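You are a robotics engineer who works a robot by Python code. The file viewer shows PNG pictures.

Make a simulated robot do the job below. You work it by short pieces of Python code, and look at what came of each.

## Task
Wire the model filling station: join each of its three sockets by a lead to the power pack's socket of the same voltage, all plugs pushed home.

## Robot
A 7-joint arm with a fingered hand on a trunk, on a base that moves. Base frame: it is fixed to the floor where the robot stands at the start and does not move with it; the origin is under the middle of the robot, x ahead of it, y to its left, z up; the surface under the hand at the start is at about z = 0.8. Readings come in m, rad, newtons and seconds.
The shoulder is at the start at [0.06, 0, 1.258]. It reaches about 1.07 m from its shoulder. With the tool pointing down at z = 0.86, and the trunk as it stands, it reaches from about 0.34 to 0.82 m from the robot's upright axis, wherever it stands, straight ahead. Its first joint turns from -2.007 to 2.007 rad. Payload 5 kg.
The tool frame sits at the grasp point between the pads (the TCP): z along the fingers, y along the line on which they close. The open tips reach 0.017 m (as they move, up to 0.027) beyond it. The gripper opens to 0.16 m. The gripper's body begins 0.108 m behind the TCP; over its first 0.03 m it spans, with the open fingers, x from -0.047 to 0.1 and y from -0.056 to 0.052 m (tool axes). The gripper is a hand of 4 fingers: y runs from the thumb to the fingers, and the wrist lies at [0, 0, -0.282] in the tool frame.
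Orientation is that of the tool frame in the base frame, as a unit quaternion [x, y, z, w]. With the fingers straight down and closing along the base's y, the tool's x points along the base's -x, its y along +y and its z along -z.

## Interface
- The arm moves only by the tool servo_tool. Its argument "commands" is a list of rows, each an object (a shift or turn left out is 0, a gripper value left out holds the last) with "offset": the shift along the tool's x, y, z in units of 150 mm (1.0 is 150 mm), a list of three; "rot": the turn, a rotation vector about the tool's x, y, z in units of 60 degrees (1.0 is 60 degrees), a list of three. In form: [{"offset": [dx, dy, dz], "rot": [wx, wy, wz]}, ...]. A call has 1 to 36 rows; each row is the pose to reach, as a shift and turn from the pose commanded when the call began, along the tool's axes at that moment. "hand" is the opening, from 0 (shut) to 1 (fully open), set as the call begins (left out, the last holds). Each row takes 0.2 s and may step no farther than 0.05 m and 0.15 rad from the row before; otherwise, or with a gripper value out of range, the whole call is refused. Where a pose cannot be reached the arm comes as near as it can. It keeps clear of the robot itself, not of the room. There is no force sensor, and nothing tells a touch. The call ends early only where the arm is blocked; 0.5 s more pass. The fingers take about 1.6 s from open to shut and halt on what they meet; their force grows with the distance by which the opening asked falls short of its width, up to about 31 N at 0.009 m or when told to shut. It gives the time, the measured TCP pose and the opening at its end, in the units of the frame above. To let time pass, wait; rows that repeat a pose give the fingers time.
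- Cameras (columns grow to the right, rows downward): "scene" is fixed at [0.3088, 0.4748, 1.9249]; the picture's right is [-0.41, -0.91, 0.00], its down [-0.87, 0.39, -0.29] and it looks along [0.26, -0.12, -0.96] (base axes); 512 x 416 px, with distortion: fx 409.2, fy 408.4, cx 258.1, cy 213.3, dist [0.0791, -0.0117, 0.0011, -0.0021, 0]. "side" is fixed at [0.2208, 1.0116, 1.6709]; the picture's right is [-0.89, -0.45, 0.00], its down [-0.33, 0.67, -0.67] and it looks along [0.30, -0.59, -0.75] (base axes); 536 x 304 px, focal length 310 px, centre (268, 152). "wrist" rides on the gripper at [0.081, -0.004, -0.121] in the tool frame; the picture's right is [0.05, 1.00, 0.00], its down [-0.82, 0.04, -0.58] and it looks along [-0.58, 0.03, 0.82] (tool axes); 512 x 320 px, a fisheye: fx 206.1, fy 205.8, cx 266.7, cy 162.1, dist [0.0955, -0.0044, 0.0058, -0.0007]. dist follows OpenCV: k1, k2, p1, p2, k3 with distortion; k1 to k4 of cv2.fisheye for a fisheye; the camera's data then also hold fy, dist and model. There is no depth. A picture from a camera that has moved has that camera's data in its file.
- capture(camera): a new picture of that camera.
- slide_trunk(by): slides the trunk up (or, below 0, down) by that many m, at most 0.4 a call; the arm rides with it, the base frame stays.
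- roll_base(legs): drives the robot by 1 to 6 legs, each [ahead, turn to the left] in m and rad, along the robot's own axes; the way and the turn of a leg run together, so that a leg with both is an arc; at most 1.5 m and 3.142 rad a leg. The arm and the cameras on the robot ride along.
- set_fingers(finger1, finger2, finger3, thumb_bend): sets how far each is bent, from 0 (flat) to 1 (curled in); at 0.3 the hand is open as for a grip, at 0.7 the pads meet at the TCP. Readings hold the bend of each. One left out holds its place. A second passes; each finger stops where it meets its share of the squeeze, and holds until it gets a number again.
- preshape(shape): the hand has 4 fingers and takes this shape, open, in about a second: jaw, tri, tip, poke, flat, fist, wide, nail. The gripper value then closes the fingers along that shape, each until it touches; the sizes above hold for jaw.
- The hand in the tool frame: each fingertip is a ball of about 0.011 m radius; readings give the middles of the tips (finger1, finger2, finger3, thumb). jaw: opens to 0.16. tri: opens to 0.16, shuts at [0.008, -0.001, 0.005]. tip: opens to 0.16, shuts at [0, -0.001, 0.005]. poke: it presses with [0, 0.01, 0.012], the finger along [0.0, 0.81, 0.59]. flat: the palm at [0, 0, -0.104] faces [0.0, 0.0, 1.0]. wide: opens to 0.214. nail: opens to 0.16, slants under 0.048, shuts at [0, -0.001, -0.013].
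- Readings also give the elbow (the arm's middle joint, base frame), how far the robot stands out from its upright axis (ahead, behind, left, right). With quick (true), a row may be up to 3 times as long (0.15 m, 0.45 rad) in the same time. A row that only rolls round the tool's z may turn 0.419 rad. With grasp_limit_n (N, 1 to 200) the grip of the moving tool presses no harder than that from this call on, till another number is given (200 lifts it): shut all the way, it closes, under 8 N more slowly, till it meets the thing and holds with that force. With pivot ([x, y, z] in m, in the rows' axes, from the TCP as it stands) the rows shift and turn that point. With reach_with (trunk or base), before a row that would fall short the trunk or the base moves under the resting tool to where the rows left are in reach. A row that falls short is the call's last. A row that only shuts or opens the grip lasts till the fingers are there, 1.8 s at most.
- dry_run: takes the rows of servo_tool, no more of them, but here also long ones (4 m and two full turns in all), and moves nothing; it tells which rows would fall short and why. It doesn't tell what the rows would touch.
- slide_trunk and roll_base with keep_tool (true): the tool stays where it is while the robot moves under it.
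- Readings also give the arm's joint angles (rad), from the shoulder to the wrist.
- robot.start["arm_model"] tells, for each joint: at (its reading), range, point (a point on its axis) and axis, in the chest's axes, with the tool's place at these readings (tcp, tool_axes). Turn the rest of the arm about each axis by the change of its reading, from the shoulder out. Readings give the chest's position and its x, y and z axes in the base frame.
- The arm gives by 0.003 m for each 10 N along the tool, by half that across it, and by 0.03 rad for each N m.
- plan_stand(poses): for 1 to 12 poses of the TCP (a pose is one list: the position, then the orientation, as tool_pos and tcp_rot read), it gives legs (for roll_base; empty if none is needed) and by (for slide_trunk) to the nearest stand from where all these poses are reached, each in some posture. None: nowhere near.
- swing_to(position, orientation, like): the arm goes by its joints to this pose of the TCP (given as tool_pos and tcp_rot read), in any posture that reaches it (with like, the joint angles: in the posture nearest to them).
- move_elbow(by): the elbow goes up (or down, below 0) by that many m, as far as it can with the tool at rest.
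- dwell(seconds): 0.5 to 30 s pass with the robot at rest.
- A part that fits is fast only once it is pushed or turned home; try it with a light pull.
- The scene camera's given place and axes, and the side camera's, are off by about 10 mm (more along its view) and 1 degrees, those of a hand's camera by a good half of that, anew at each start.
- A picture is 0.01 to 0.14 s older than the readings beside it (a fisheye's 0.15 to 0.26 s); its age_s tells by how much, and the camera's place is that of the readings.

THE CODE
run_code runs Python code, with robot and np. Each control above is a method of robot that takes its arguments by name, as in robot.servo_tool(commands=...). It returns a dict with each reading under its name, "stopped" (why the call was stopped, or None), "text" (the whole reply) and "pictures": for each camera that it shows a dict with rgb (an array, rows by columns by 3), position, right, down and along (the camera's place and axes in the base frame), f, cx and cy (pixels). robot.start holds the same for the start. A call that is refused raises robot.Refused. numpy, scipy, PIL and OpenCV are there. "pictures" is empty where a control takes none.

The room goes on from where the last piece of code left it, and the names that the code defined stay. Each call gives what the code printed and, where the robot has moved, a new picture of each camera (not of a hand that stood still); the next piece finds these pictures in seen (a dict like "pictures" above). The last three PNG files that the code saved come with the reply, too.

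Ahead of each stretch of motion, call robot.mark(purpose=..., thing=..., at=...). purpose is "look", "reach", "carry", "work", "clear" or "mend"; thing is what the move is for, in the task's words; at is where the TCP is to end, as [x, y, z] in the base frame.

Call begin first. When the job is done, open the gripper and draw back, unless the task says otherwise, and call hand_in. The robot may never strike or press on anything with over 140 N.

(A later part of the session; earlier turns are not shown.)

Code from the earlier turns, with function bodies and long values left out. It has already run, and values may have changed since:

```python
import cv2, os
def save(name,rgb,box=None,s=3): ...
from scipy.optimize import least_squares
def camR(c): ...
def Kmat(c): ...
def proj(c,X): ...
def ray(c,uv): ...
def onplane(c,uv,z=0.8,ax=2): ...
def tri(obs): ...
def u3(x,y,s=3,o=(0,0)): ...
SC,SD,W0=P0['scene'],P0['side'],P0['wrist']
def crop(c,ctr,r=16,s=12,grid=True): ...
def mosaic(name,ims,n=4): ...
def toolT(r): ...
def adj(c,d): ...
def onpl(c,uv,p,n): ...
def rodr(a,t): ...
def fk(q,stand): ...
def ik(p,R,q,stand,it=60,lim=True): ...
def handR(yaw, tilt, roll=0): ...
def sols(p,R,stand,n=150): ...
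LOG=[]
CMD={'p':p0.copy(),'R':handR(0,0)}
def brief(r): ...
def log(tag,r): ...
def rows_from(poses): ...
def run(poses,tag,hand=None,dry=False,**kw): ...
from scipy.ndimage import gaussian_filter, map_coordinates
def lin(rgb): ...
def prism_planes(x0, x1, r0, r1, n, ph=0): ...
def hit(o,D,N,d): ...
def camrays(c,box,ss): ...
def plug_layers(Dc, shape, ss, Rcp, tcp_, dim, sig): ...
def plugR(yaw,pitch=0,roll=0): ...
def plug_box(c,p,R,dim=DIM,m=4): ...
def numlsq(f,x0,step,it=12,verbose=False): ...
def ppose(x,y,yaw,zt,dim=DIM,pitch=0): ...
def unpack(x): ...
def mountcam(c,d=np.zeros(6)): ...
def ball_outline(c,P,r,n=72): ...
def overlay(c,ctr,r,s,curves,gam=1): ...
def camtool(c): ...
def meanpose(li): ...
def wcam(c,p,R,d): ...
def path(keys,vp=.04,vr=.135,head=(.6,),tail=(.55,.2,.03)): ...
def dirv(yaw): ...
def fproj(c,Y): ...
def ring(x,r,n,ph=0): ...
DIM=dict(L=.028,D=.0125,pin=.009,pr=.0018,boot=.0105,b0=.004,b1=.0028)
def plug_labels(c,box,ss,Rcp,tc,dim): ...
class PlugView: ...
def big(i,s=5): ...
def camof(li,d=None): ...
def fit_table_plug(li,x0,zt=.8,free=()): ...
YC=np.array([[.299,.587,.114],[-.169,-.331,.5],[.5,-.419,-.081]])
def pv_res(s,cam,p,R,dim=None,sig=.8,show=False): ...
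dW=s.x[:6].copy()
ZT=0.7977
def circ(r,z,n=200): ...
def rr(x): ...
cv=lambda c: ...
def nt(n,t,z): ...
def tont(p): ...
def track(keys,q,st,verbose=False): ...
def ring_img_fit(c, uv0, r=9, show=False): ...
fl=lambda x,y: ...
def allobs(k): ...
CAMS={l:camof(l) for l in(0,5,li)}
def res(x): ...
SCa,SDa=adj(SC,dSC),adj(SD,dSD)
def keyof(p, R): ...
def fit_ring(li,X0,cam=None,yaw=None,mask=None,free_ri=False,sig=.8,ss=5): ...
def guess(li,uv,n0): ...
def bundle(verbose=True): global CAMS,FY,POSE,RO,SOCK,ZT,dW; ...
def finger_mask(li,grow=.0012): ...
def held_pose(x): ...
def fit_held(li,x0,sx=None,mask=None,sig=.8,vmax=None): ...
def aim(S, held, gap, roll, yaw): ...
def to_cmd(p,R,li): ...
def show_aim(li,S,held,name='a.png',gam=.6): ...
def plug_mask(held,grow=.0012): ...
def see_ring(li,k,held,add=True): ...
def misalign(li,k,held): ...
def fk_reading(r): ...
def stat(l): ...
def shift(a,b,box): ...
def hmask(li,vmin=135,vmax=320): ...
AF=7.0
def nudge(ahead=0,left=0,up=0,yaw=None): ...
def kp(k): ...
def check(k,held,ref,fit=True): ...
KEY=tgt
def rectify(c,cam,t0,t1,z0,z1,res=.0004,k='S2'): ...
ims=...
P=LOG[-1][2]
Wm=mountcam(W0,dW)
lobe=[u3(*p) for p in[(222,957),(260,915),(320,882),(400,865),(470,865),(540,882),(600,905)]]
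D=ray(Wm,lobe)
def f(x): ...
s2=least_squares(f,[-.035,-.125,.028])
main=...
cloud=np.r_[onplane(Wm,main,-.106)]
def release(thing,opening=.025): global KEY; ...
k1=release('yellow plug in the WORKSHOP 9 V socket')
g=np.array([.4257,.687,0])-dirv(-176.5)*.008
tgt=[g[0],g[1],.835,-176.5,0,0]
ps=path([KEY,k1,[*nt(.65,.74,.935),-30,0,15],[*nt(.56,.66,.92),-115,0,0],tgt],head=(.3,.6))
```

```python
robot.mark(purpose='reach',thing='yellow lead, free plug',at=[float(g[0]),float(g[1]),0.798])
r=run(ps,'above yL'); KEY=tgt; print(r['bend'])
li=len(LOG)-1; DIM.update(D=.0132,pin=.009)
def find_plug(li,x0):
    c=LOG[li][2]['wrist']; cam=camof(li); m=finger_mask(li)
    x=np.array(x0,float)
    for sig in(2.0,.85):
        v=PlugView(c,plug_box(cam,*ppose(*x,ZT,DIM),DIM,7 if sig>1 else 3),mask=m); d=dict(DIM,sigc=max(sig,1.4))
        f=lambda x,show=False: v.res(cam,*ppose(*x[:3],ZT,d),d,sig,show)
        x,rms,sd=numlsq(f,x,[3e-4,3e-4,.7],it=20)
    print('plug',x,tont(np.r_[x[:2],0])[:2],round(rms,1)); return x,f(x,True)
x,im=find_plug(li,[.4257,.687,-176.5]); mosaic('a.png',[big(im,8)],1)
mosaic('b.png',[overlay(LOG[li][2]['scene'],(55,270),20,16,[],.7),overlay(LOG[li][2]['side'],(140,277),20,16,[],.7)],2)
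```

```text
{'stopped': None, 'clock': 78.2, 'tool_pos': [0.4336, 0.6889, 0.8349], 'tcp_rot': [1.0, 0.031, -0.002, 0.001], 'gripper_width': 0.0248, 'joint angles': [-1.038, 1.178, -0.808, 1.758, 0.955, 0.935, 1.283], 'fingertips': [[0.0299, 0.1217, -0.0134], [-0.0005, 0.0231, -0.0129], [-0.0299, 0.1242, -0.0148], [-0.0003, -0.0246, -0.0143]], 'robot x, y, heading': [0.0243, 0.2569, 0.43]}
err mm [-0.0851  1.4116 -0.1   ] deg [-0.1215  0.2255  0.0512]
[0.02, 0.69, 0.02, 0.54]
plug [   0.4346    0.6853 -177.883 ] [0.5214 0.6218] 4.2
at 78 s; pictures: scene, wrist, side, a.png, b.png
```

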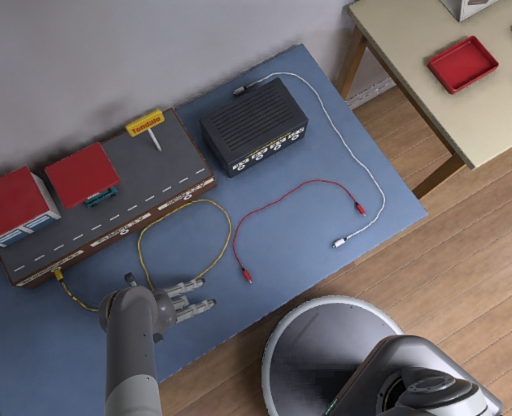

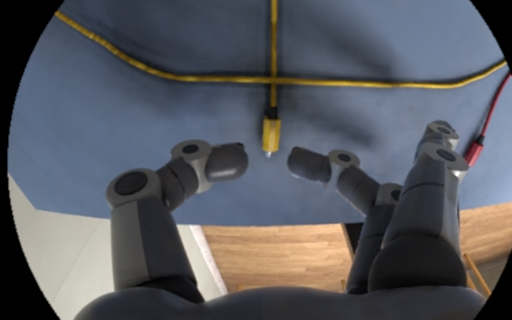

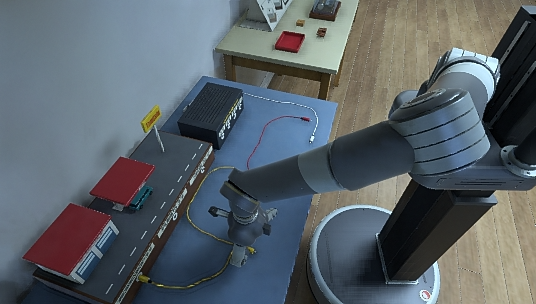

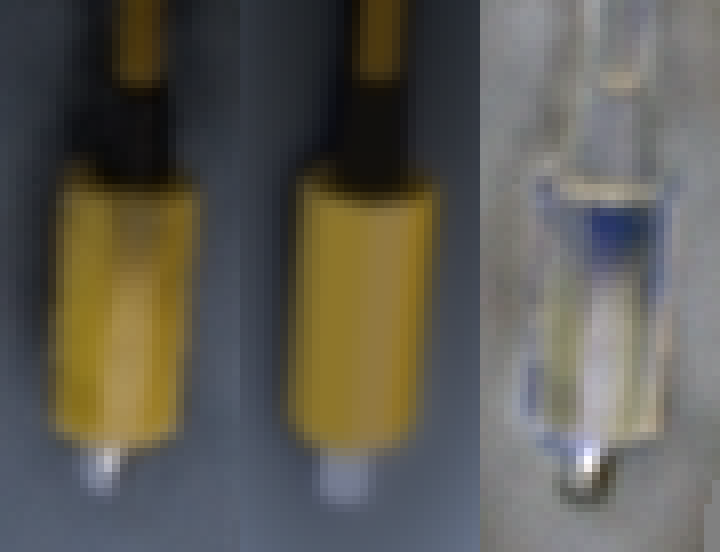

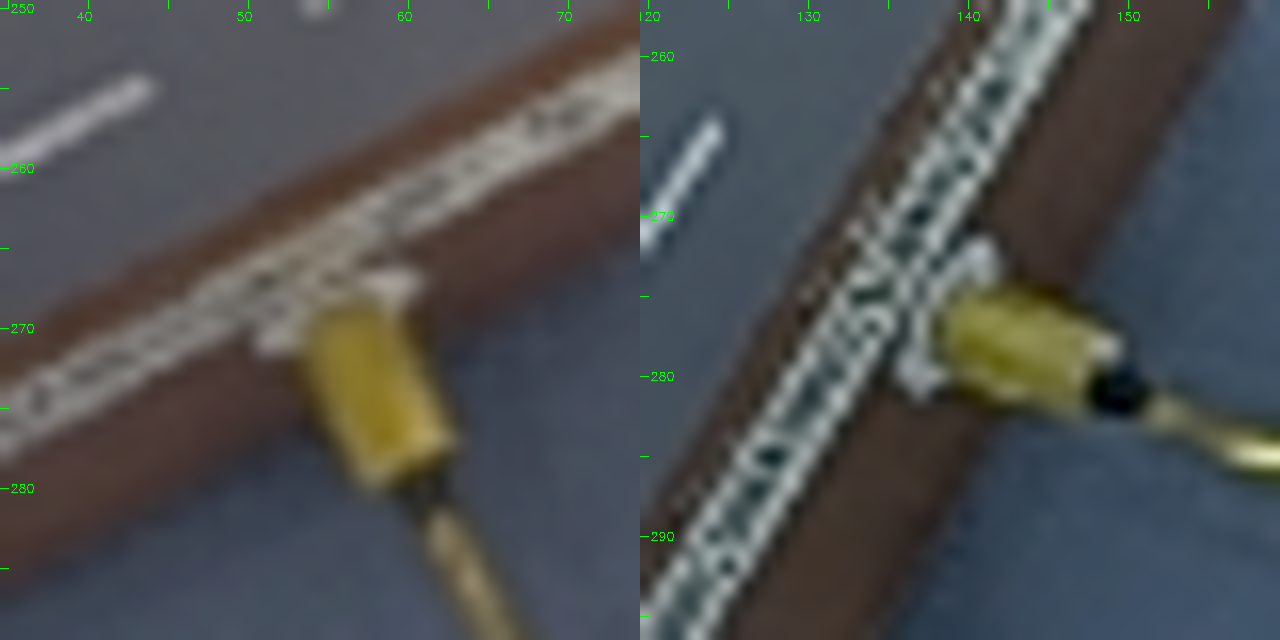

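```python
def pick(x,thing,back=.007,z=.7978):
    global KEY
    li=len(LOG)-1; p,R=meanpose(li); off=(p-CMD['p'])*[.7,.7,0]
    yaw=KEY[3]+(x[2]-KEY[3]+180)%360-180
    g=np.r_[x[:2],z]-dirv(yaw)*back-off; tgt=[*g,yaw,0,0]; via=[g[0],g[1],z+.016,yaw,0,0]
    robot.mark(purpose='reach',thing=thing,at=[float(v) for v in g])
    run(path([KEY,via,tgt],vp=.011,head=(),tail=(.6,.15)),'down '+thing); KEY=tgt
    run([kp(KEY)],'shut '+thing,hand=0,grasp_limit_n=5)
pick(x,'yellow lead, free plug')
A=LOG[-2][2]['wrist']; B=LOG[-1][2]['wrist']
mosaic('a.png',[overlay(A,(265,165),40,9,[],.6),overlay(B,(265,165),40,9,[],.6)],2)
```

```text
{'stopped': None, 'clock': 79.3, 'tool_pos': [0.443, 0.688, 0.7996], 'tcp_rot': [1.0, 0.019, -0.002, 0.001], 'gripper_width': 0.0256, 'joint angles': [-0.995, 1.251, -0.771, 1.7, 1.004, 0.906, 1.293], 'fingertips': [[0.0299, 0.1217, -0.0134], [-0.0005, 0.0231, -0.0129], [-0.0299, 0.1242, -0.0148], [-0.0003, -0.0246, -0.0143]], 'robot x, y, heading': [0.0242, 0.2569, 0.43]}
err mm [1.5616 2.7373 1.8   ] deg [-0.1188  0.227   0.06  ]
{'stopped': None, 'clock': 80.0, 'tool_pos': [0.4431, 0.6882, 0.7995], 'tcp_rot': [1.0, 0.019, -0.002, 0.001], 'gripper_width': 0.0151, 'joint angles': [-0.995, 1.251, -0.771, 1.702, 1.005, 0.906, 1.293], 'fingertips': [[0.0303, 0.1212, -0.0122], [0.0002, 0.0165, -0.012], [-0.0299, 0.1242, -0.0148], [0.0003, -0.0198, -0.0136]], 'robot x, y, heading': [0.0243, 0.2569, 0.43]}
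err mm [1.6616 2.9373 1.7   ] deg [-0.1188  0.227   0.06  ]
at 80 s; pictures: scene, wrist, side, a.png
```

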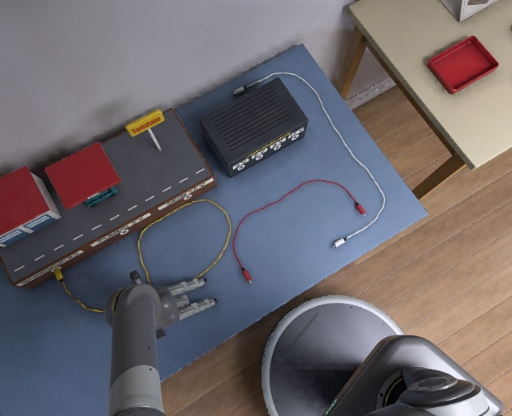

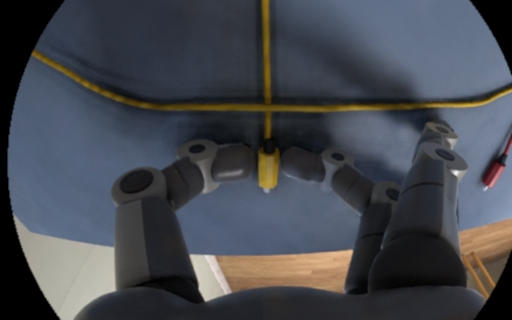

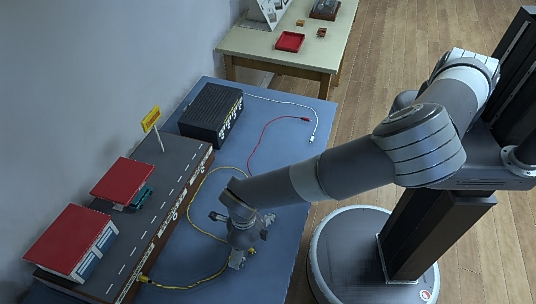

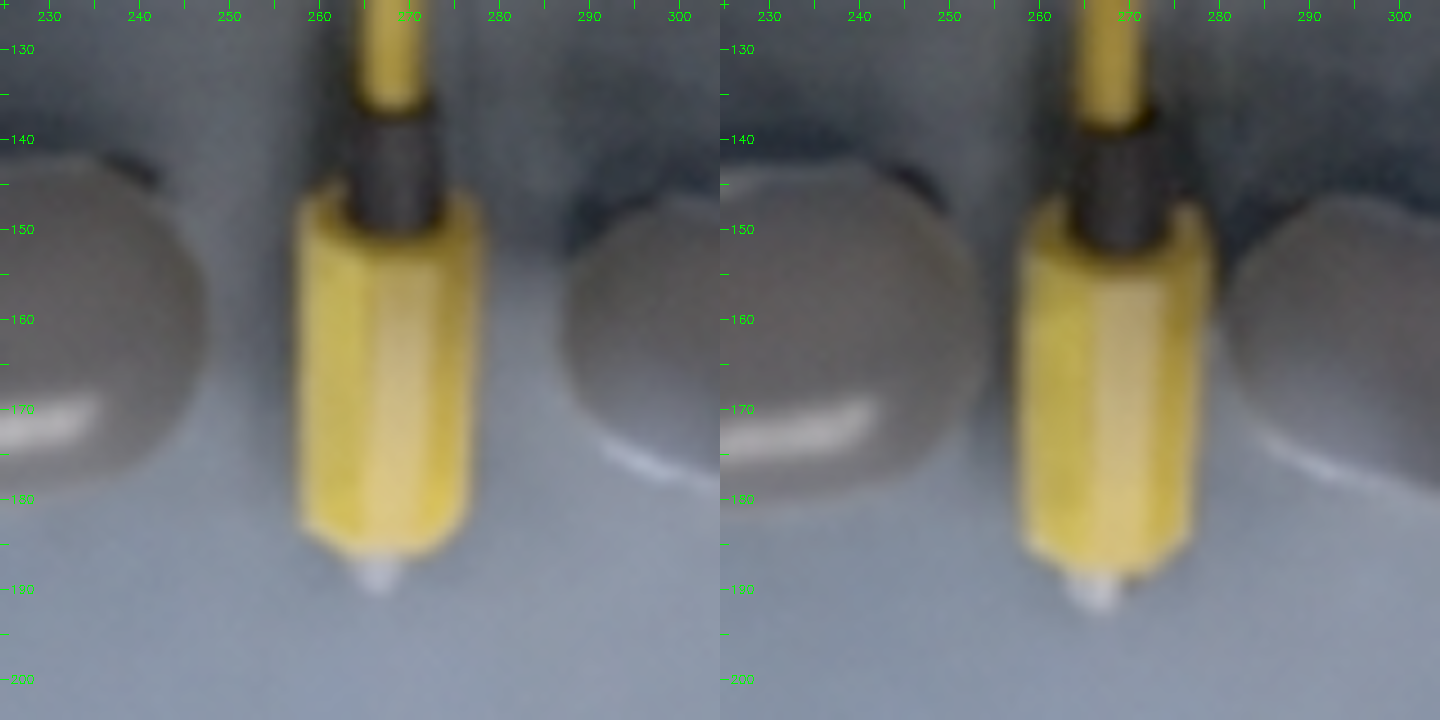

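```python
robot.mark(purpose='carry',thing='yellow plug to the 9 V socket of the power pack',at=[float(v) for v in SOCK['P3']-dirv(7.8)*.035])
tgt=list(KEY); tgt[2]=0.835
r=run(path([KEY,tgt],vp=.008,head=(.15,.5),tail=(.7,.2)),'lift yL',grasp_limit_n=31); KEY=tgt; print(r['bend'])
B=LOG[-1][2]['wrist']
mosaic('a.png',[overlay(A,(265,165),40,9,[],.6),overlay(B,(265,165),40,9,[],.6)],2)
```

```text
{'stopped': None, 'clock': 82.0, 'tool_pos': [0.4406, 0.6851, 0.8358], 'tcp_rot': [1.0, 0.017, 0.001, -0.001], 'gripper_width': 0.0022, 'joint angles': [-1.021, 1.176, -0.806, 1.751, 0.953, 0.93, 1.3], 'fingertips': [[0.0295, 0.1023, 0.0006], [0.0002, 0.0117, -0.0114], [-0.0301, 0.098, 0.004], [-0.0004, -0.016, -0.014]], 'robot x, y, heading': [0.0242, 0.2569, 0.43]}
err mm [-0.8384 -0.1627  0.8   ] deg [ 0.1167 -0.1124 -0.1691]
[0.18, 0.74, 0.24, 0.86]
at 82 s; pictures: scene, wrist, side, a.png
```

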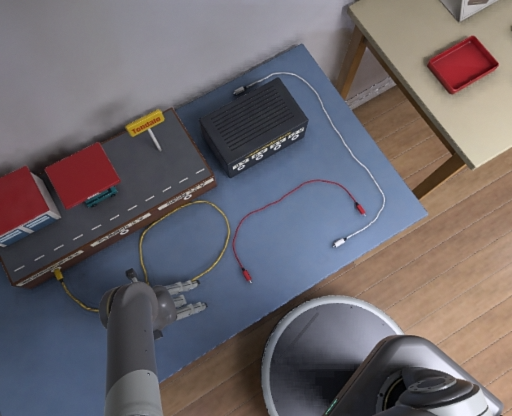

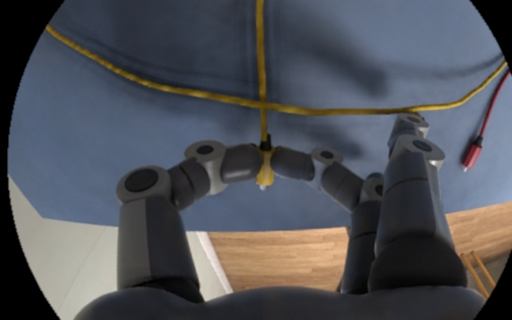

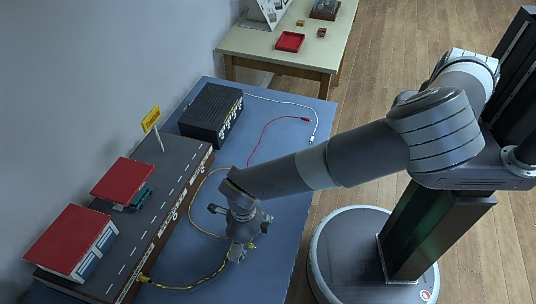

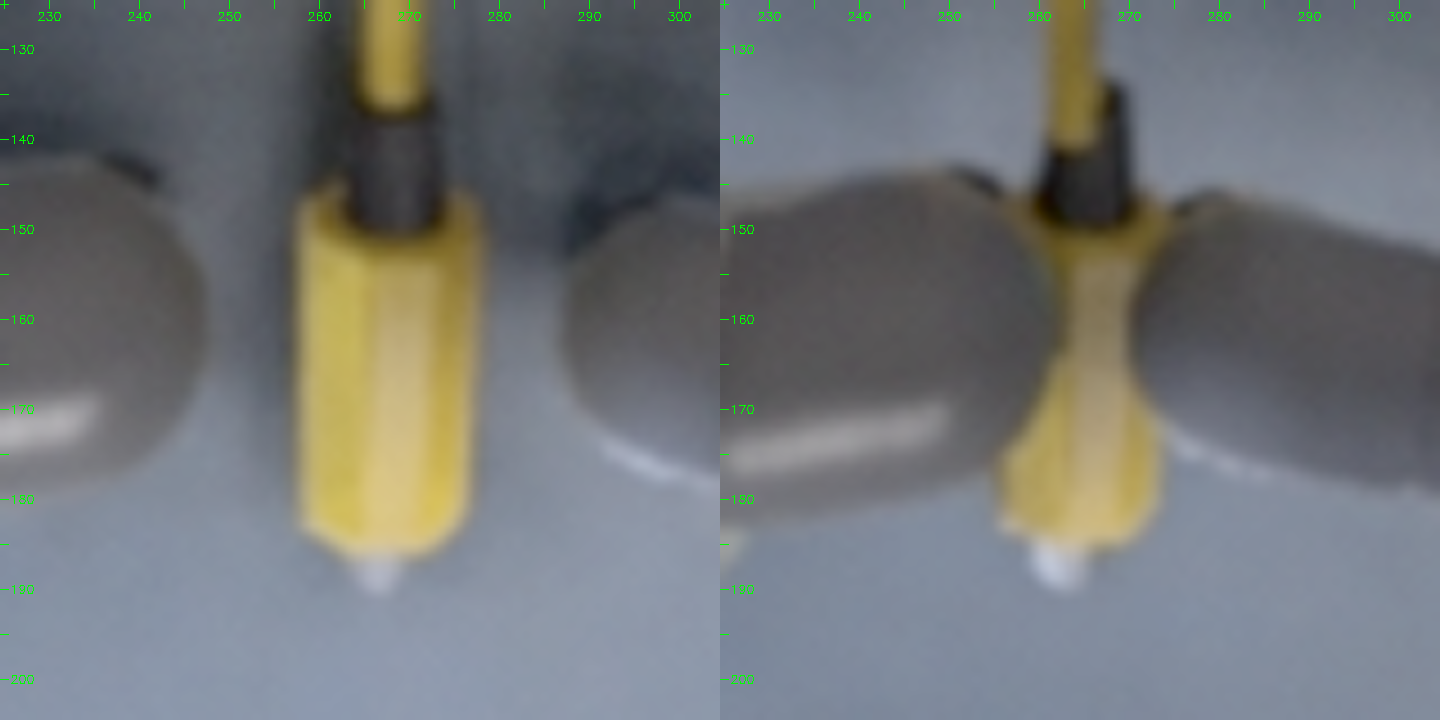

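```python
HELD=np.array([-.0225,-.001,-.0033,0,0]); AF=FY['P']
p,R=aim(SOCK['P3'],HELD,.04,32,AF); tgt=keyof(p+[0,0,.001],R)
ps=path([KEY,[*nt(.54,.56,.95),-135,0,0],[*nt(.60,.33,.98),-55,0,10],[*nt(.65,.16,.89),-3,0,27],tgt]); d_=run(ps,'',dry=True)
assert 'every row is in reach' in d_['text']
r=run(ps,'before P3'); KEY=tgt
r=robot.set_fingers(finger3=0.0); brief(r); print(r['bend']); P=log('before P3 f3',r); li=len(LOG)-1
save('b.png',P['wrist']['rgb'][::-1,::-1],s=3)
show_aim(li,SOCK['P3'],HELD)
```

```text
28 every row is in reach
fingertips at the last pose, as now bent (base frame): [[0.637, 0.309, 0.892], [0.678, 0.229, 0.855], [0.697, 0.314, 0.887], [0.681, 0.205, 0.842]]
{'stopped': None, 'clock': 88.6, 'tool_pos': [0.6778, 0.2238, 0.8392], 'tcp_rot': [-0.064, 0.96, 0.273, -0.016], 'gripper_width': 0.0024, 'joint angles': [0.85, 1.211, 0.166, 1.264, 0.098, 1.143, -2.642], 'fingertips': [[0.0304, 0.1028, 0.0023], [-0.0007, 0.0107, -0.0121], [-0.0301, 0.098, 0.004], [-0.0004, -0.016, -0.014]], 'robot x, y, heading': [0.0243, 0.2569, 0.43]}
err mm [-1.0553 -2.2688  1.298 ] deg [-0.2323 -0.2755 -0.2888]
{'stopped': None, 'clock': 89.5, 'tool_pos': [0.6775, 0.2251, 0.8383], 'tcp_rot': [-0.066, 0.959, 0.275, -0.018], 'gripper_width': 0.1089, 'joint angles': [0.848, 1.215, 0.164, 1.255, 0.091, 1.157, -2.646], 'fingertips': [[0.0304, 0.1028, 0.0023], [-0.0007, 0.0107, -0.0121], [-0.0293, 0.1247, -0.015], [-0.0004, -0.016, -0.014]], 'robot x, y, heading': [0.0243, 0.2569, 0.43]}
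[0.18, 0.74, 0.0, 0.86]
at 90 s; pictures: scene, wrist, side, b.png, a.png
```

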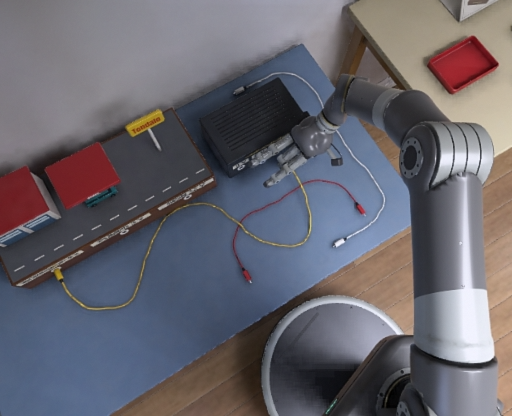

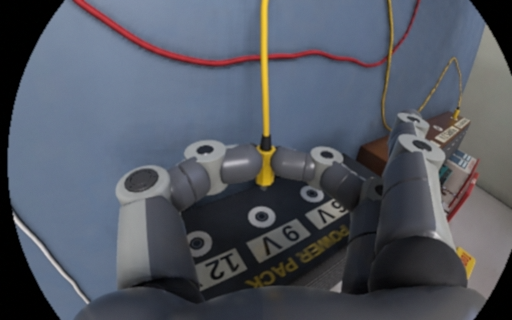

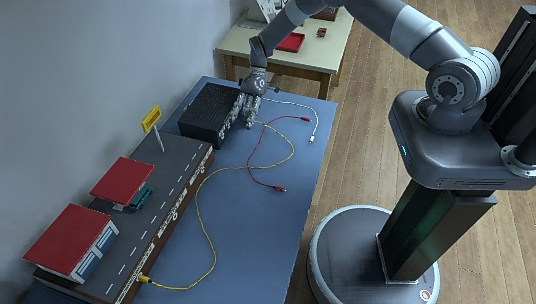

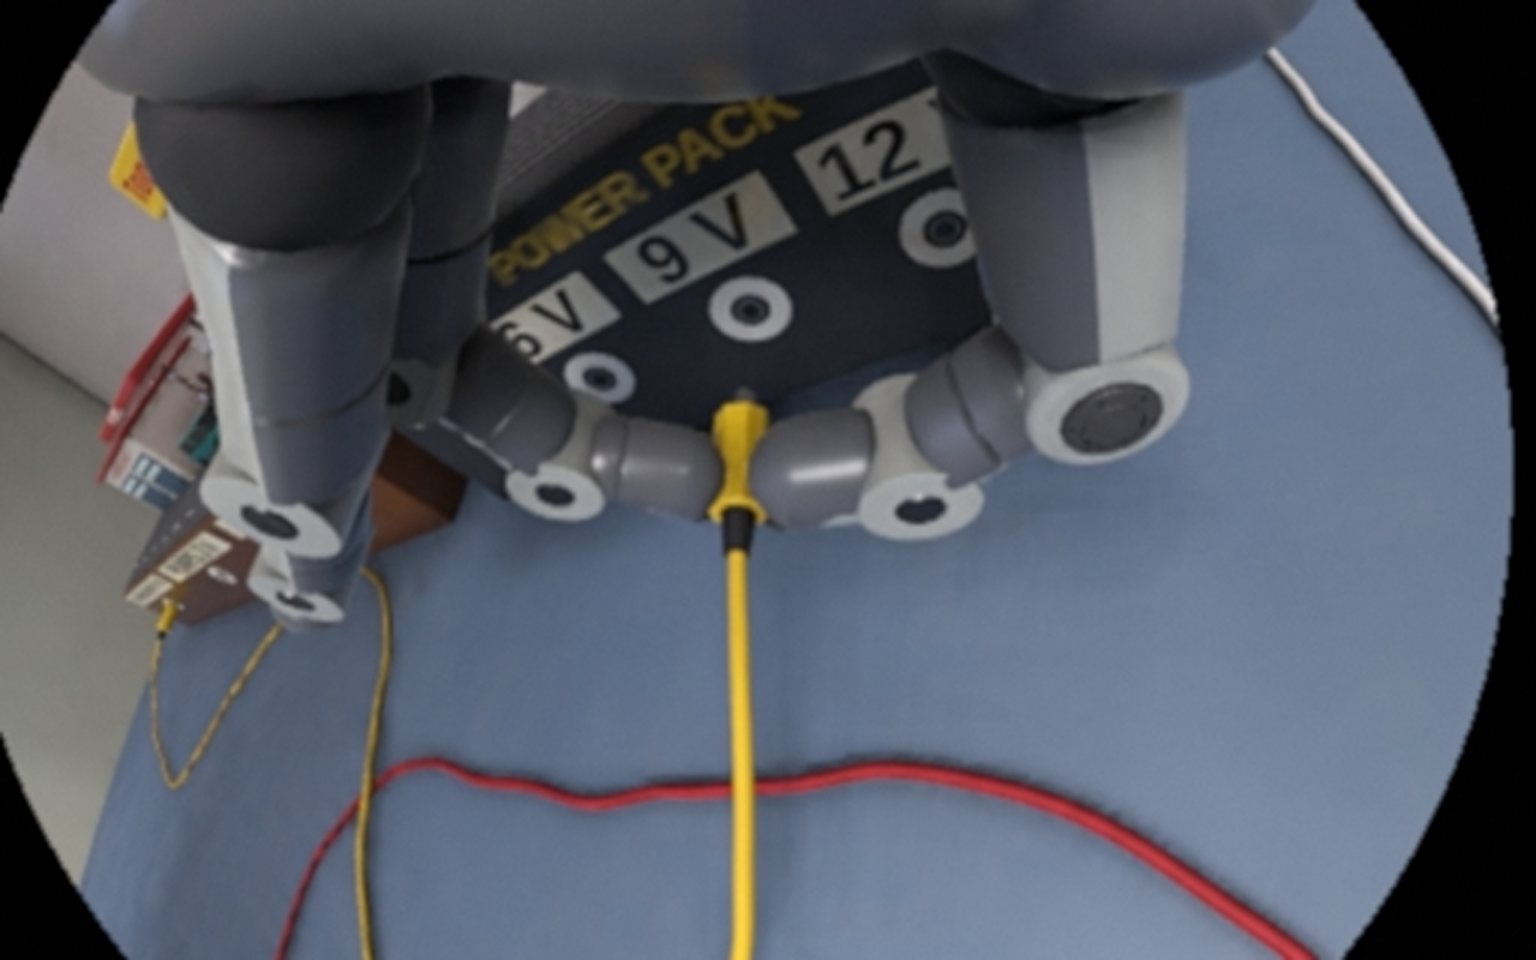

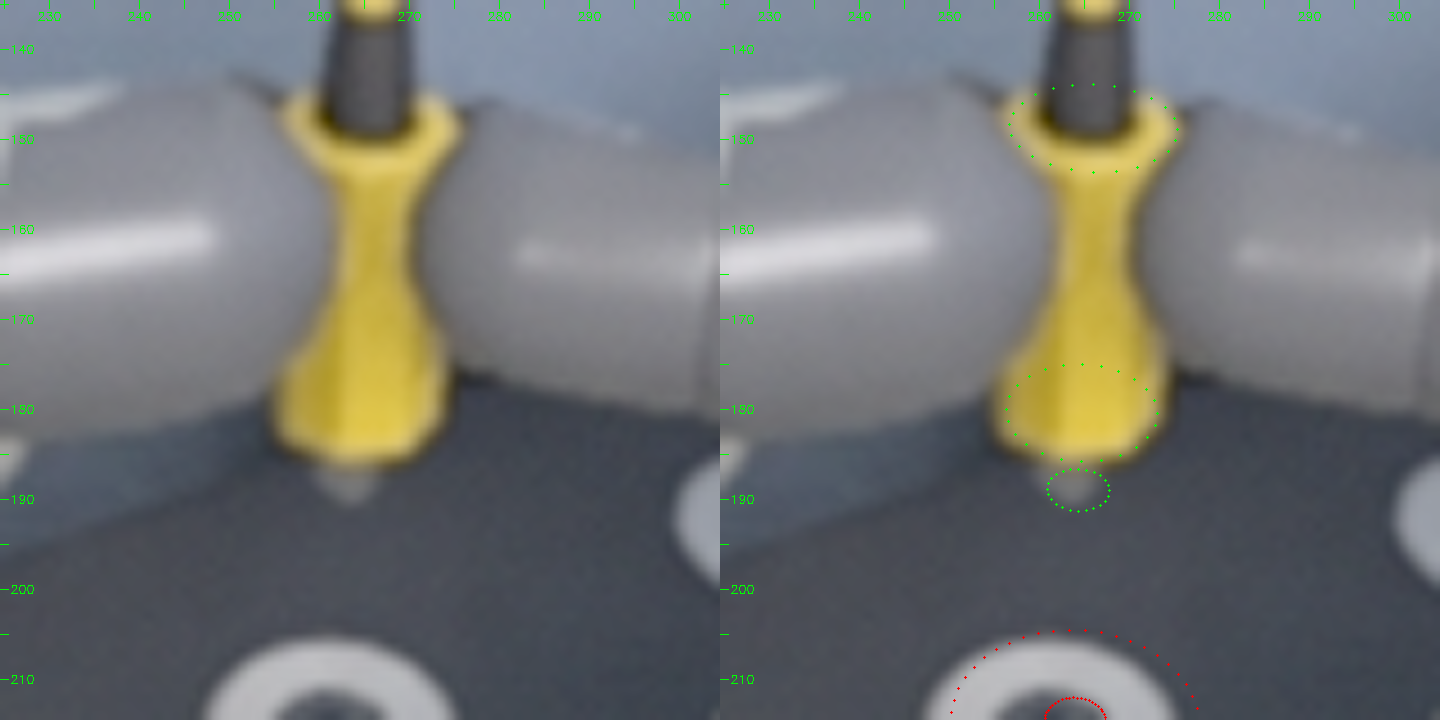

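```python
def plug_labels(c,box,ss,Rcp,tc,dim):
    lab=np.zeros(((box[3]-box[1])*ss,(box[2]-box[0])*ss),np.uint8); L=dim['L']; ph=np.radians(dim.get('ph',0))
    def px(P): return np.round(((fproj(c,P@Rcp.T+tc)-box[:2]+.5)*ss-.5)*16).astype(np.int32)
    def hull(P,v): cv2.fillConvexPoly(lab,cv2.convexHull(px(P)),v,cv2.LINE_8,4)
    o=-Rcp.T@tc
    def pin(): hull(np.r_[ring(0,dim['pr'],12),ring(dim['pin']-.0008,dim['pr'],12),ring(dim['pin'],dim['pr']-.0007,12)],11)
    def boot(): hull(np.r_[ring(-L,dim['b0'],12),ring(-L-dim['boot'],dim['b1'],12)],12)
    def cord(): hull(np.r_[ring(-L-dim['boot'],.002,8),ring(-L-dim['boot']-.008,.002,8)],13)
    def body():
        A=ring(0,dim['D']/2,6,ph); B=ring(-L,dim['D']/2,6,ph); a=px(A); b=px(B)
        hull(np.r_[A,B],9 if o[0]<0 else 10)
        for i in range(6):
            j=(i+1)%6; n=(A[i]+A[j])/2
            if (o-n)@n>0: cv2.fillConvexPoly(lab,np.array([a[i],a[j],b[j],b[i]]),i+1,cv2.LINE_8,4)
    order=[pin,body,boot,cord] if o[0]<-L-dim['boot'] else [pin,cord,boot,body] if o[0]<0 else [cord,boot,body,pin]
    if -L-dim['boot']<=o[0]<-L: order=[pin,body,cord,boot]
    for f_ in order: f_()
    return lab
DIM.update(D=.0143,L=.0275,pin=.009,pr=.0027,b0=.004,b1=.003)
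def fit_held(li,x0,sx=None,mask=None,sig=.8,free=(),phs=(0,15,30,45)):
    c=LOG[li][2]['wrist']; Wm=mountcam(W0,dW); m=finger_mask(li) if mask is None else mask
    v=PlugView(c,list(plug_box(Wm,*held_pose(x0),DIM,3)),mask=m); sx=np.array(sx if sx is not None else [.01,.01,.0003,20,20]); x0=np.array(x0,float)
    un=lambda x:dict(DIM,ph=x[5],**dict(zip(free,x[6:])))
    f=lambda x:np.r_[v.res(Wm,*held_pose(x),un(x),sig),(x[:5]-x0)/sx*15]
    best=min((numlsq(f,np.r_[x0,ph,[DIM[k] for k in free]],[2e-4]*3+[.6,.8,3]+[2e-4]*len(free),it=15) for ph in phs),key=lambda o:o[1])
    x=best[0]; return x,best[1],best[2],v.res(Wm,*held_pose(x),un(x),sig,True)
ims=[]
for l,x0,vm in((6,[-.0203,0,-.005,0,0],136),(31,[-.022,0,-.005,0,0],139),(12,[-.020,-.001,-.0035,0,0],135),(20,[-.0137,0,-.0033,0,0],126),(li,[-.0225,-.001,-.0033,0,0],138)):
    x,rms,sd,im=fit_held(l,x0,sx=[.01,.01,.0003,20,.3 if l in(6,31) else 20],mask=hmask(l,vm),free=('L','D','b0') if l in(6,31) else ('D','b0')); print(l,x*([1e3]*3+[1]*3+[1e3]*(len(x)-6)),round(rms,1)); ims.append(big(im,7))
mosaic('a.png',ims,3)
```

```text
6 [-20.236    0.3595  -5.0581   0.2534  -0.1354  48.1677  27.9899  12.3529   4.8334] 4.0
31 [-22.1062   0.8392  -5.0413  -0.9132  -0.0411  39.4119  28.238   13.5891   3.7213] 4.7
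12 [-19.4297  -1.09    -3.5148   0.1929  -1.41    18.5892  14.5323   4.0975] 2.1
20 [-13.7818  -0.0529  -3.3168  -1.2232  -1.4855  21.6808  13.6237   4.1522] 2.6
35 [-22.6158  -1.6113  -3.2502  -0.0179  -3.6594 -11.6801  14.5917   4.1751] 2.3
at 90 s; pictures: a.png
```

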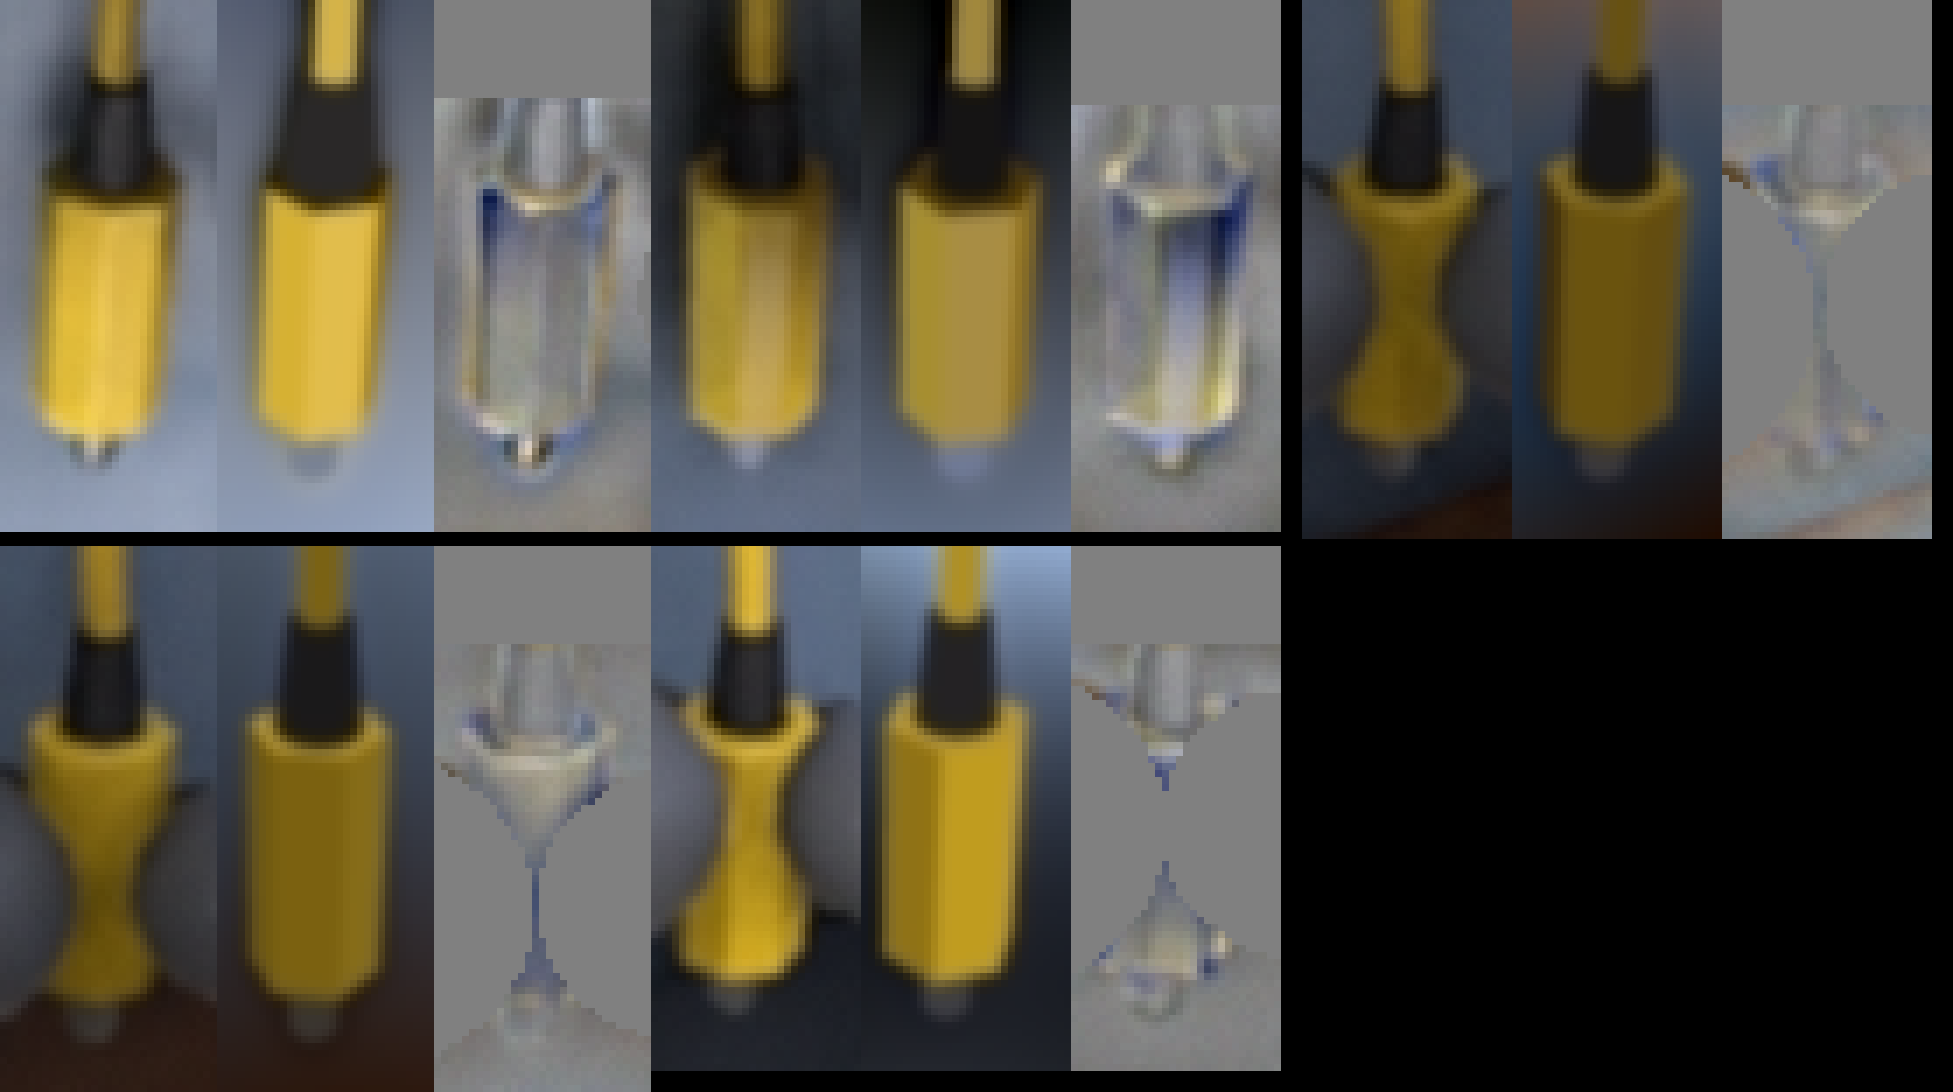

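```python
def marks(li,u_rear,v_rear,u_tip,v_tip,show=None):
    g=lin(LOG[li][2]['wrist']['rgb'])@YC[0]; g=gaussian_filter(g,.4)
    def edge(u,v,du,dv,h=2.5,w=1.0):
        s=np.linspace(-h,h,61); pr=np.mean([map_coordinates(g,[v+s*dv+k*du,u+s*du+k*dv],order=3) for k in(-w,0,w)],0)
        d=np.abs(np.gradient(pr)); k=d.argmax(); m=(d>.6*d[k])&(np.abs(s-s[k])<1.2); return (s[m]*d[m]).sum()/d[m].sum()
    vr=v_rear+edge(u_rear,v_rear,0,1); vb=vr-9
    ul=u_rear-5+edge(u_rear-5,vb,1,0,2,1); ur=u_rear+5+edge(u_rear+5,vb,1,0,2,1)
    vt=v_tip+edge(u_tip,v_tip,0,1,2,.7); tl=u_tip-3.3+edge(u_tip-3.3,vt-2.8,1,0,1.8,.4); tr=u_tip+3.3+edge(u_tip+3.3,vt-2.8,1,0,1.8,.4)
    return np.array([(ul+ur)/2,vb,vr,(tl+tr)/2,vt,ur-ul,tr-tl])
MK={}
for l,a_ in((12,(266.4,147.3,264.3,187.7)),(19,(267,139.8,265.7,183)),(20,(267.2,139.8,265.9,182.7)),(33,(265,150.2,262.3,190)),(34,(265.7,150.3,263.1,190.6)),(35,(265.7,150.3,263.1,190.6)),(31,(268.3,151.2,266.5,190.8))):
    m=marks(l,*a_); MK[l]=m; z0=-.005 if l==31 else -.0033; Wm=mountcam(W0,dW)
    B=onplane(Wm,[(m[0],m[2])],z0-.004)[0]; T=onplane(Wm,[(m[3],m[4])],z0-.0022)[0]
    print(l,m.round(2),'boot',(B*1e3).round(2),'tip',(T*1e3).round(2),'len',round((B-T)[0]*1e3,2),'y boot',(onplane(Wm,[m[:2]],z0)[0]*1e3).round(2),'y tip',(onplane(Wm,[(m[3],m[4]-2.8)],z0)[0]*1e3).round(2))
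for k in('P3','P2'): o=see_ring(li,k,HELD)
s=bundle()
```

```text
12 [266.57 138.66 147.66 264.54 187.6   10.39   6.6 ] boot [ 8.66 -0.76 -7.3 ] tip [-28.07  -0.93  -5.5 ] len 36.73 y boot [13.17 -0.93 -3.3 ] y tip [-27.15  -0.98  -3.3 ]
19 [267.12 131.46 140.46 265.69 182.66  10.81   7.29] boot [14.05 -0.61 -7.3 ] tip [-23.04  -0.22  -5.5 ] len 37.09 y boot [18.47 -0.77 -3.3 ] y tip [-22.14  -0.26  -3.3 ]
20 [267.35 131.09 140.09 266.05 182.43  10.94   6.67] boot [14.33 -0.47 -7.3 ] tip [-22.8    0.04  -5.5 ] len 37.13 y boot [18.75 -0.63 -3.3 ] y tip [-21.9   0.   -3.3]
33 [265.34 141.85 150.85 262.31 189.62  10.33   5.65] boot [ 6.16 -1.48 -7.3 ] tip [-30.24  -2.58  -5.5 ] len 36.41 y boot [10.72 -1.65 -3.3 ] y tip [-29.31  -2.64  -3.3 ]
34 [265.5  142.01 151.01 263.17 190.22  10.43   6.43] boot [ 6.04 -1.37 -7.3 ] tip [-30.85  -1.91  -5.5 ] len 36.89 y boot [10.61 -1.54 -3.3 ] y tip [-29.92  -1.96  -3.3 ]
35 [265.5  142.04 151.04 263.06 190.31  10.38   6.52] boot [ 6.02 -1.37 -7.3 ] tip [-30.95  -1.99  -5.5 ] len 36.97 y boot [10.58 -1.54 -3.3 ] y tip [-30.01  -2.04  -3.3 ]
31 [268.5  143.89 152.89 266.14 190.19  11.13   5.82] boot [ 5.73  0.61 -9.  ] tip [-29.15   0.33  -7.2 ] len 34.88 y boot [10.22  0.46 -5.  ] y tip [-28.26   0.3   -5.  ]
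P3 [261.3178 216.055 ] [0.7653 0.129  0.8394] 0.012174237631499723 [0.7668 0.1297 0.8384] 2.2
P2 [311.6002 193.1775] [0.7651 0.1881 0.84  ] 0.012132122937267753 [0.767  0.1898 0.8386] 4.3
cost 19.742694157835288 162 max 2.385961978445181
[ 0.0007  0.0033  0.0004  0.0039 -0.0074  0.0114  0.7982  0.0124  0.0403  0.0393  0.7646  7.0658 -0.0018  0.1917  0.7673  7.8036  0.0008  0.0599]
[0.0006 0.0008 0.0007 0.0033 0.0027 0.0021 0.0012 0.0001 0.0009 0.0011 0.0009 0.2008 0.001  0.001  0.001  0.2016 0.0007 0.0003]
S1 [0.701  0.5138 0.8385] [0.7628 0.4165 0.8385]
S2 [0.6774 0.704  0.8385] [0.7646 0.6082 0.8385]
S3 [0.6539 0.8943 0.8385] [0.7664 0.7999 0.8385]
P1 [0.7271 0.3499 0.8375] [0.767  0.2506 0.8375]
P2 [0.7352 0.2906 0.8375] [0.7672 0.1908 0.8375]
P3 [0.7433 0.2312 0.8375] [0.7674 0.1309 0.8375]
P4 [0.7515 0.1719 0.8375] [0.7676 0.071  0.8375]
at 90 s; pictures: none, as the robot has not moved
```

```python
def held_from(li,guess,pitch=.7):
    m=marks(li,*guess); Wm=mountcam(W0,dW); z0=-.0033
    B=onplane(Wm,[(m[0],m[2])],z0-.004)[0]; T=onplane(Wm,[(m[3],m[4])],z0-.0022)[0]
    b=onplane(Wm,[m[:2]],z0)[0]; t=onplane(Wm,[(m[3],m[4]-2.8)],z0)[0]; k=(t[1]-b[1])/(t[0]-b[0]); xf=T[0]+.0091
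    H=np.array([xf,t[1]+k*(xf-t[0]),z0,np.degrees(np.arctan(k)),pitch]); print('marks',m.round(2),'len',round((B-T)[0]*1e3,2),'held',H); return H
HELD=held_from(li,(265.7,150.3,263.1,190.6)); AF=FY['P']; print(POSE[li][0]-CMD['p'])
H2=HELD.copy(); H2[4]=1.7
tgt=to_cmd(*aim(SOCK['P3'],H2,.0125,32,AF),li); print(np.array(tgt))
r=run(path([KEY,tgt],vp=.012,head=(),tail=(.5,.15,.02)),'at P3'); KEY=tgt
check('P3',HELD,li)
```

```text
marks [265.5  142.04 151.04 263.06 190.31  10.38   6.52] len 36.85 held [-0.0216 -0.0019 -0.0033  0.7557  0.7   ]
[-0.0014 -0.001  -0.0006]
[ 0.7105  0.231   0.8356  8.5624  2.0457 32.006 ]
{'stopped': None, 'clock': 91.0, 'tool_pos': [0.7114, 0.2305, 0.8361], 'tcp_rot': [-0.068, 0.959, 0.277, -0.004], 'gripper_width': 0.1089, 'joint angles': [0.827, 1.272, 0.171, 1.131, 0.077, 1.199, -2.63], 'fingertips': [[0.0304, 0.1028, 0.0023], [0.0, 0.0127, -0.0116], [-0.0293, 0.1247, -0.015], [-0.0004, -0.016, -0.014]], 'robot x, y, heading': [0.0242, 0.2569, 0.43]}
err mm [ 0.8694 -0.4963  0.4726] deg [0.0821 0.0283 0.1423]
P3 [262.9507 189.8352] [0.7674 0.1308 0.8379] 0.012385671210253144 [0.7672 0.1307 0.8381] 2.6
front face rel. socket (ahead,left,up) mm [-10.9469  -0.0494   0.0355] pin tip [-1.9478 -0.1181  0.1489] axis deg [-0.4374  0.7222]
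rear [-0.1  -0.22]
thumb [0.05 0.  ]
finger [0.05 0.15]
36 91.0 tcp [0.7114, 0.2305, 0.8361] fk [0.7103 0.2278 0.8363] cmd [0.7105 0.231  0.8356] chest [0.0229, 0.256, 1.2579] [0.0001, -0.0001, 1.0] [0.827, 1.272, 0.171, 1.131, 0.077, 1.199, -2.63]
at 91 s; pictures: scene, wrist, side, a.png
```

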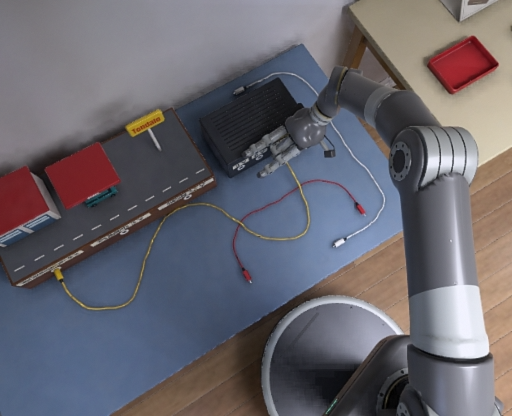

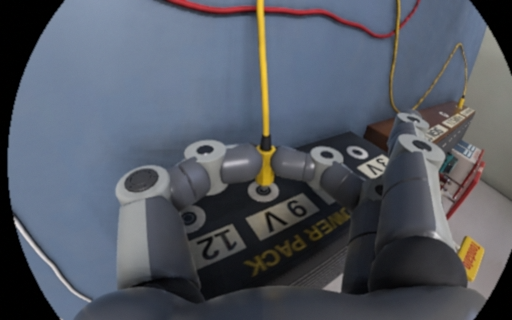

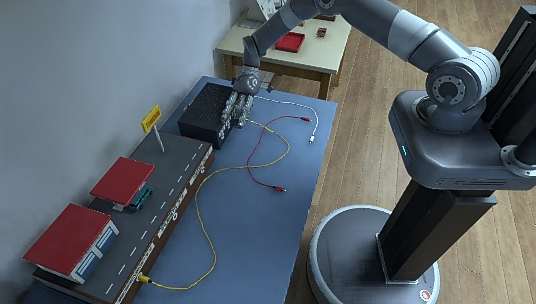

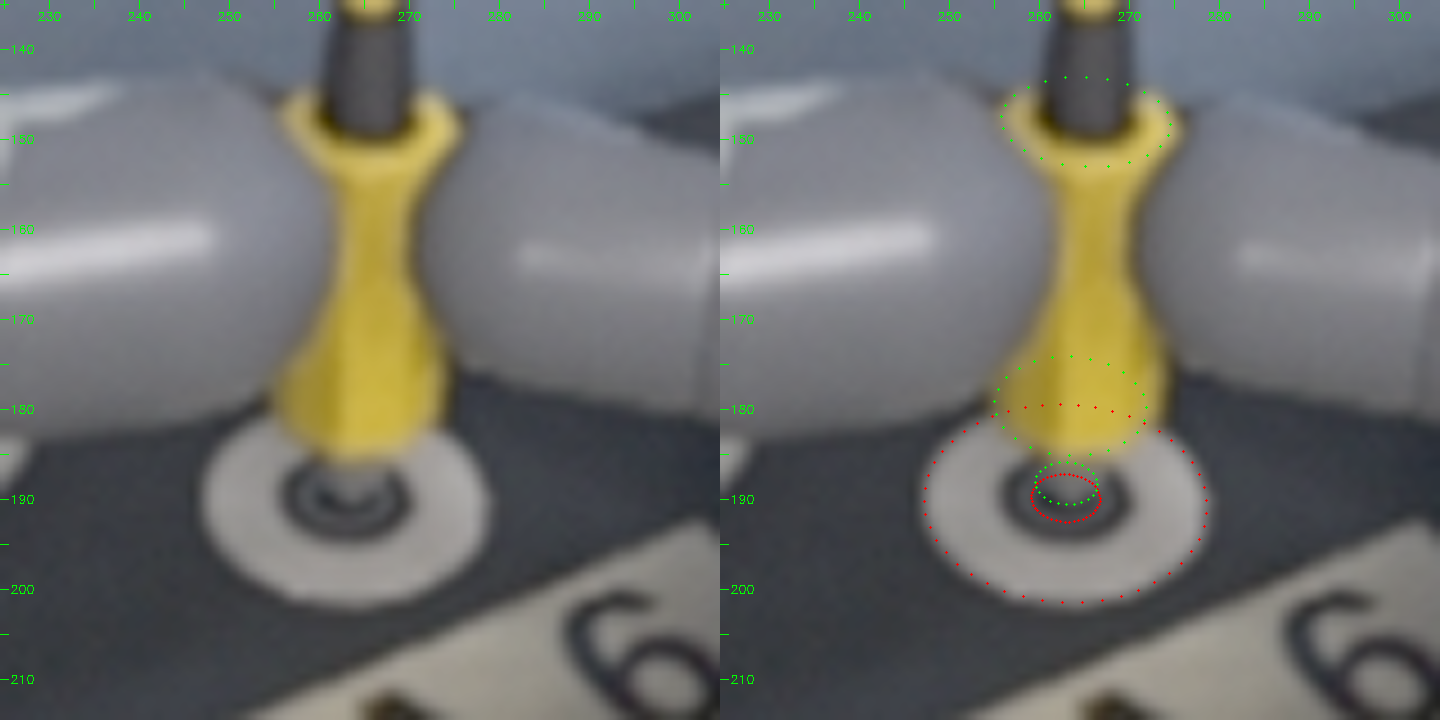

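```python
def moved(li):
    S=LOG[li][2]['scene']
    print('pack',shift(SC,S,(196,110,235,150)),'pack back',shift(SC,S,(262,70,290,92)),'station',shift(SC,S,(120,102,185,160)),shift(SC,S,(0,160,60,240)))
moved(36)
tgt=nudge(.0138)
robot.mark(purpose='work',thing='yellow plug into the 9 V socket of the power pack',at=[float(v) for v in nudge(.0095)[:3]])
r=run(path([KEY,tgt],vp=.0025,head=(.6,),tail=(.5,.1)),'in P3'); KEY=tgt
check('P3',HELD,35,fit=False); moved(len(LOG)-1)
```

```text
pack [0.22 0.11] pack back [-0.05  0.  ] station [-0.04 -0.08] [-0.06  0.03]
{'stopped': None, 'clock': 92.8, 'tool_pos': [0.719, 0.2312, 0.8364], 'tcp_rot': [-0.068, 0.959, 0.277, -0.005], 'gripper_width': 0.1087, 'joint angles': [0.815, 1.297, 0.169, 1.075, 0.063, 1.229, -2.625], 'fingertips': [[0.0304, 0.1028, 0.0023], [0.0, 0.0127, -0.0116], [-0.0293, 0.1247, -0.015], [-0.0004, -0.016, -0.014]], 'robot x, y, heading': [0.0242, 0.2569, 0.43]}
err mm [-5.2028 -1.6701  0.7726] deg [0.0745 0.1381 0.1739]
rear [ 0.14 -0.91]
thumb [0.2  0.03]
finger [0.35 0.11]
37 92.8 tcp [0.719, 0.2312, 0.8364] fk [0.7202 0.2299 0.8365] cmd [0.7242 0.2329 0.8356] chest [0.0216, 0.2568, 1.258] [-0.001, -0.0001, 1.0] [0.815, 1.297, 0.169, 1.075, 0.063, 1.229, -2.625]
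pack [0.27 0.12] pack back [-0.12  0.01] station [-0.03 -0.07] [-0.05  0.02]
at 93 s; pictures: scene, wrist, side, a.png
```

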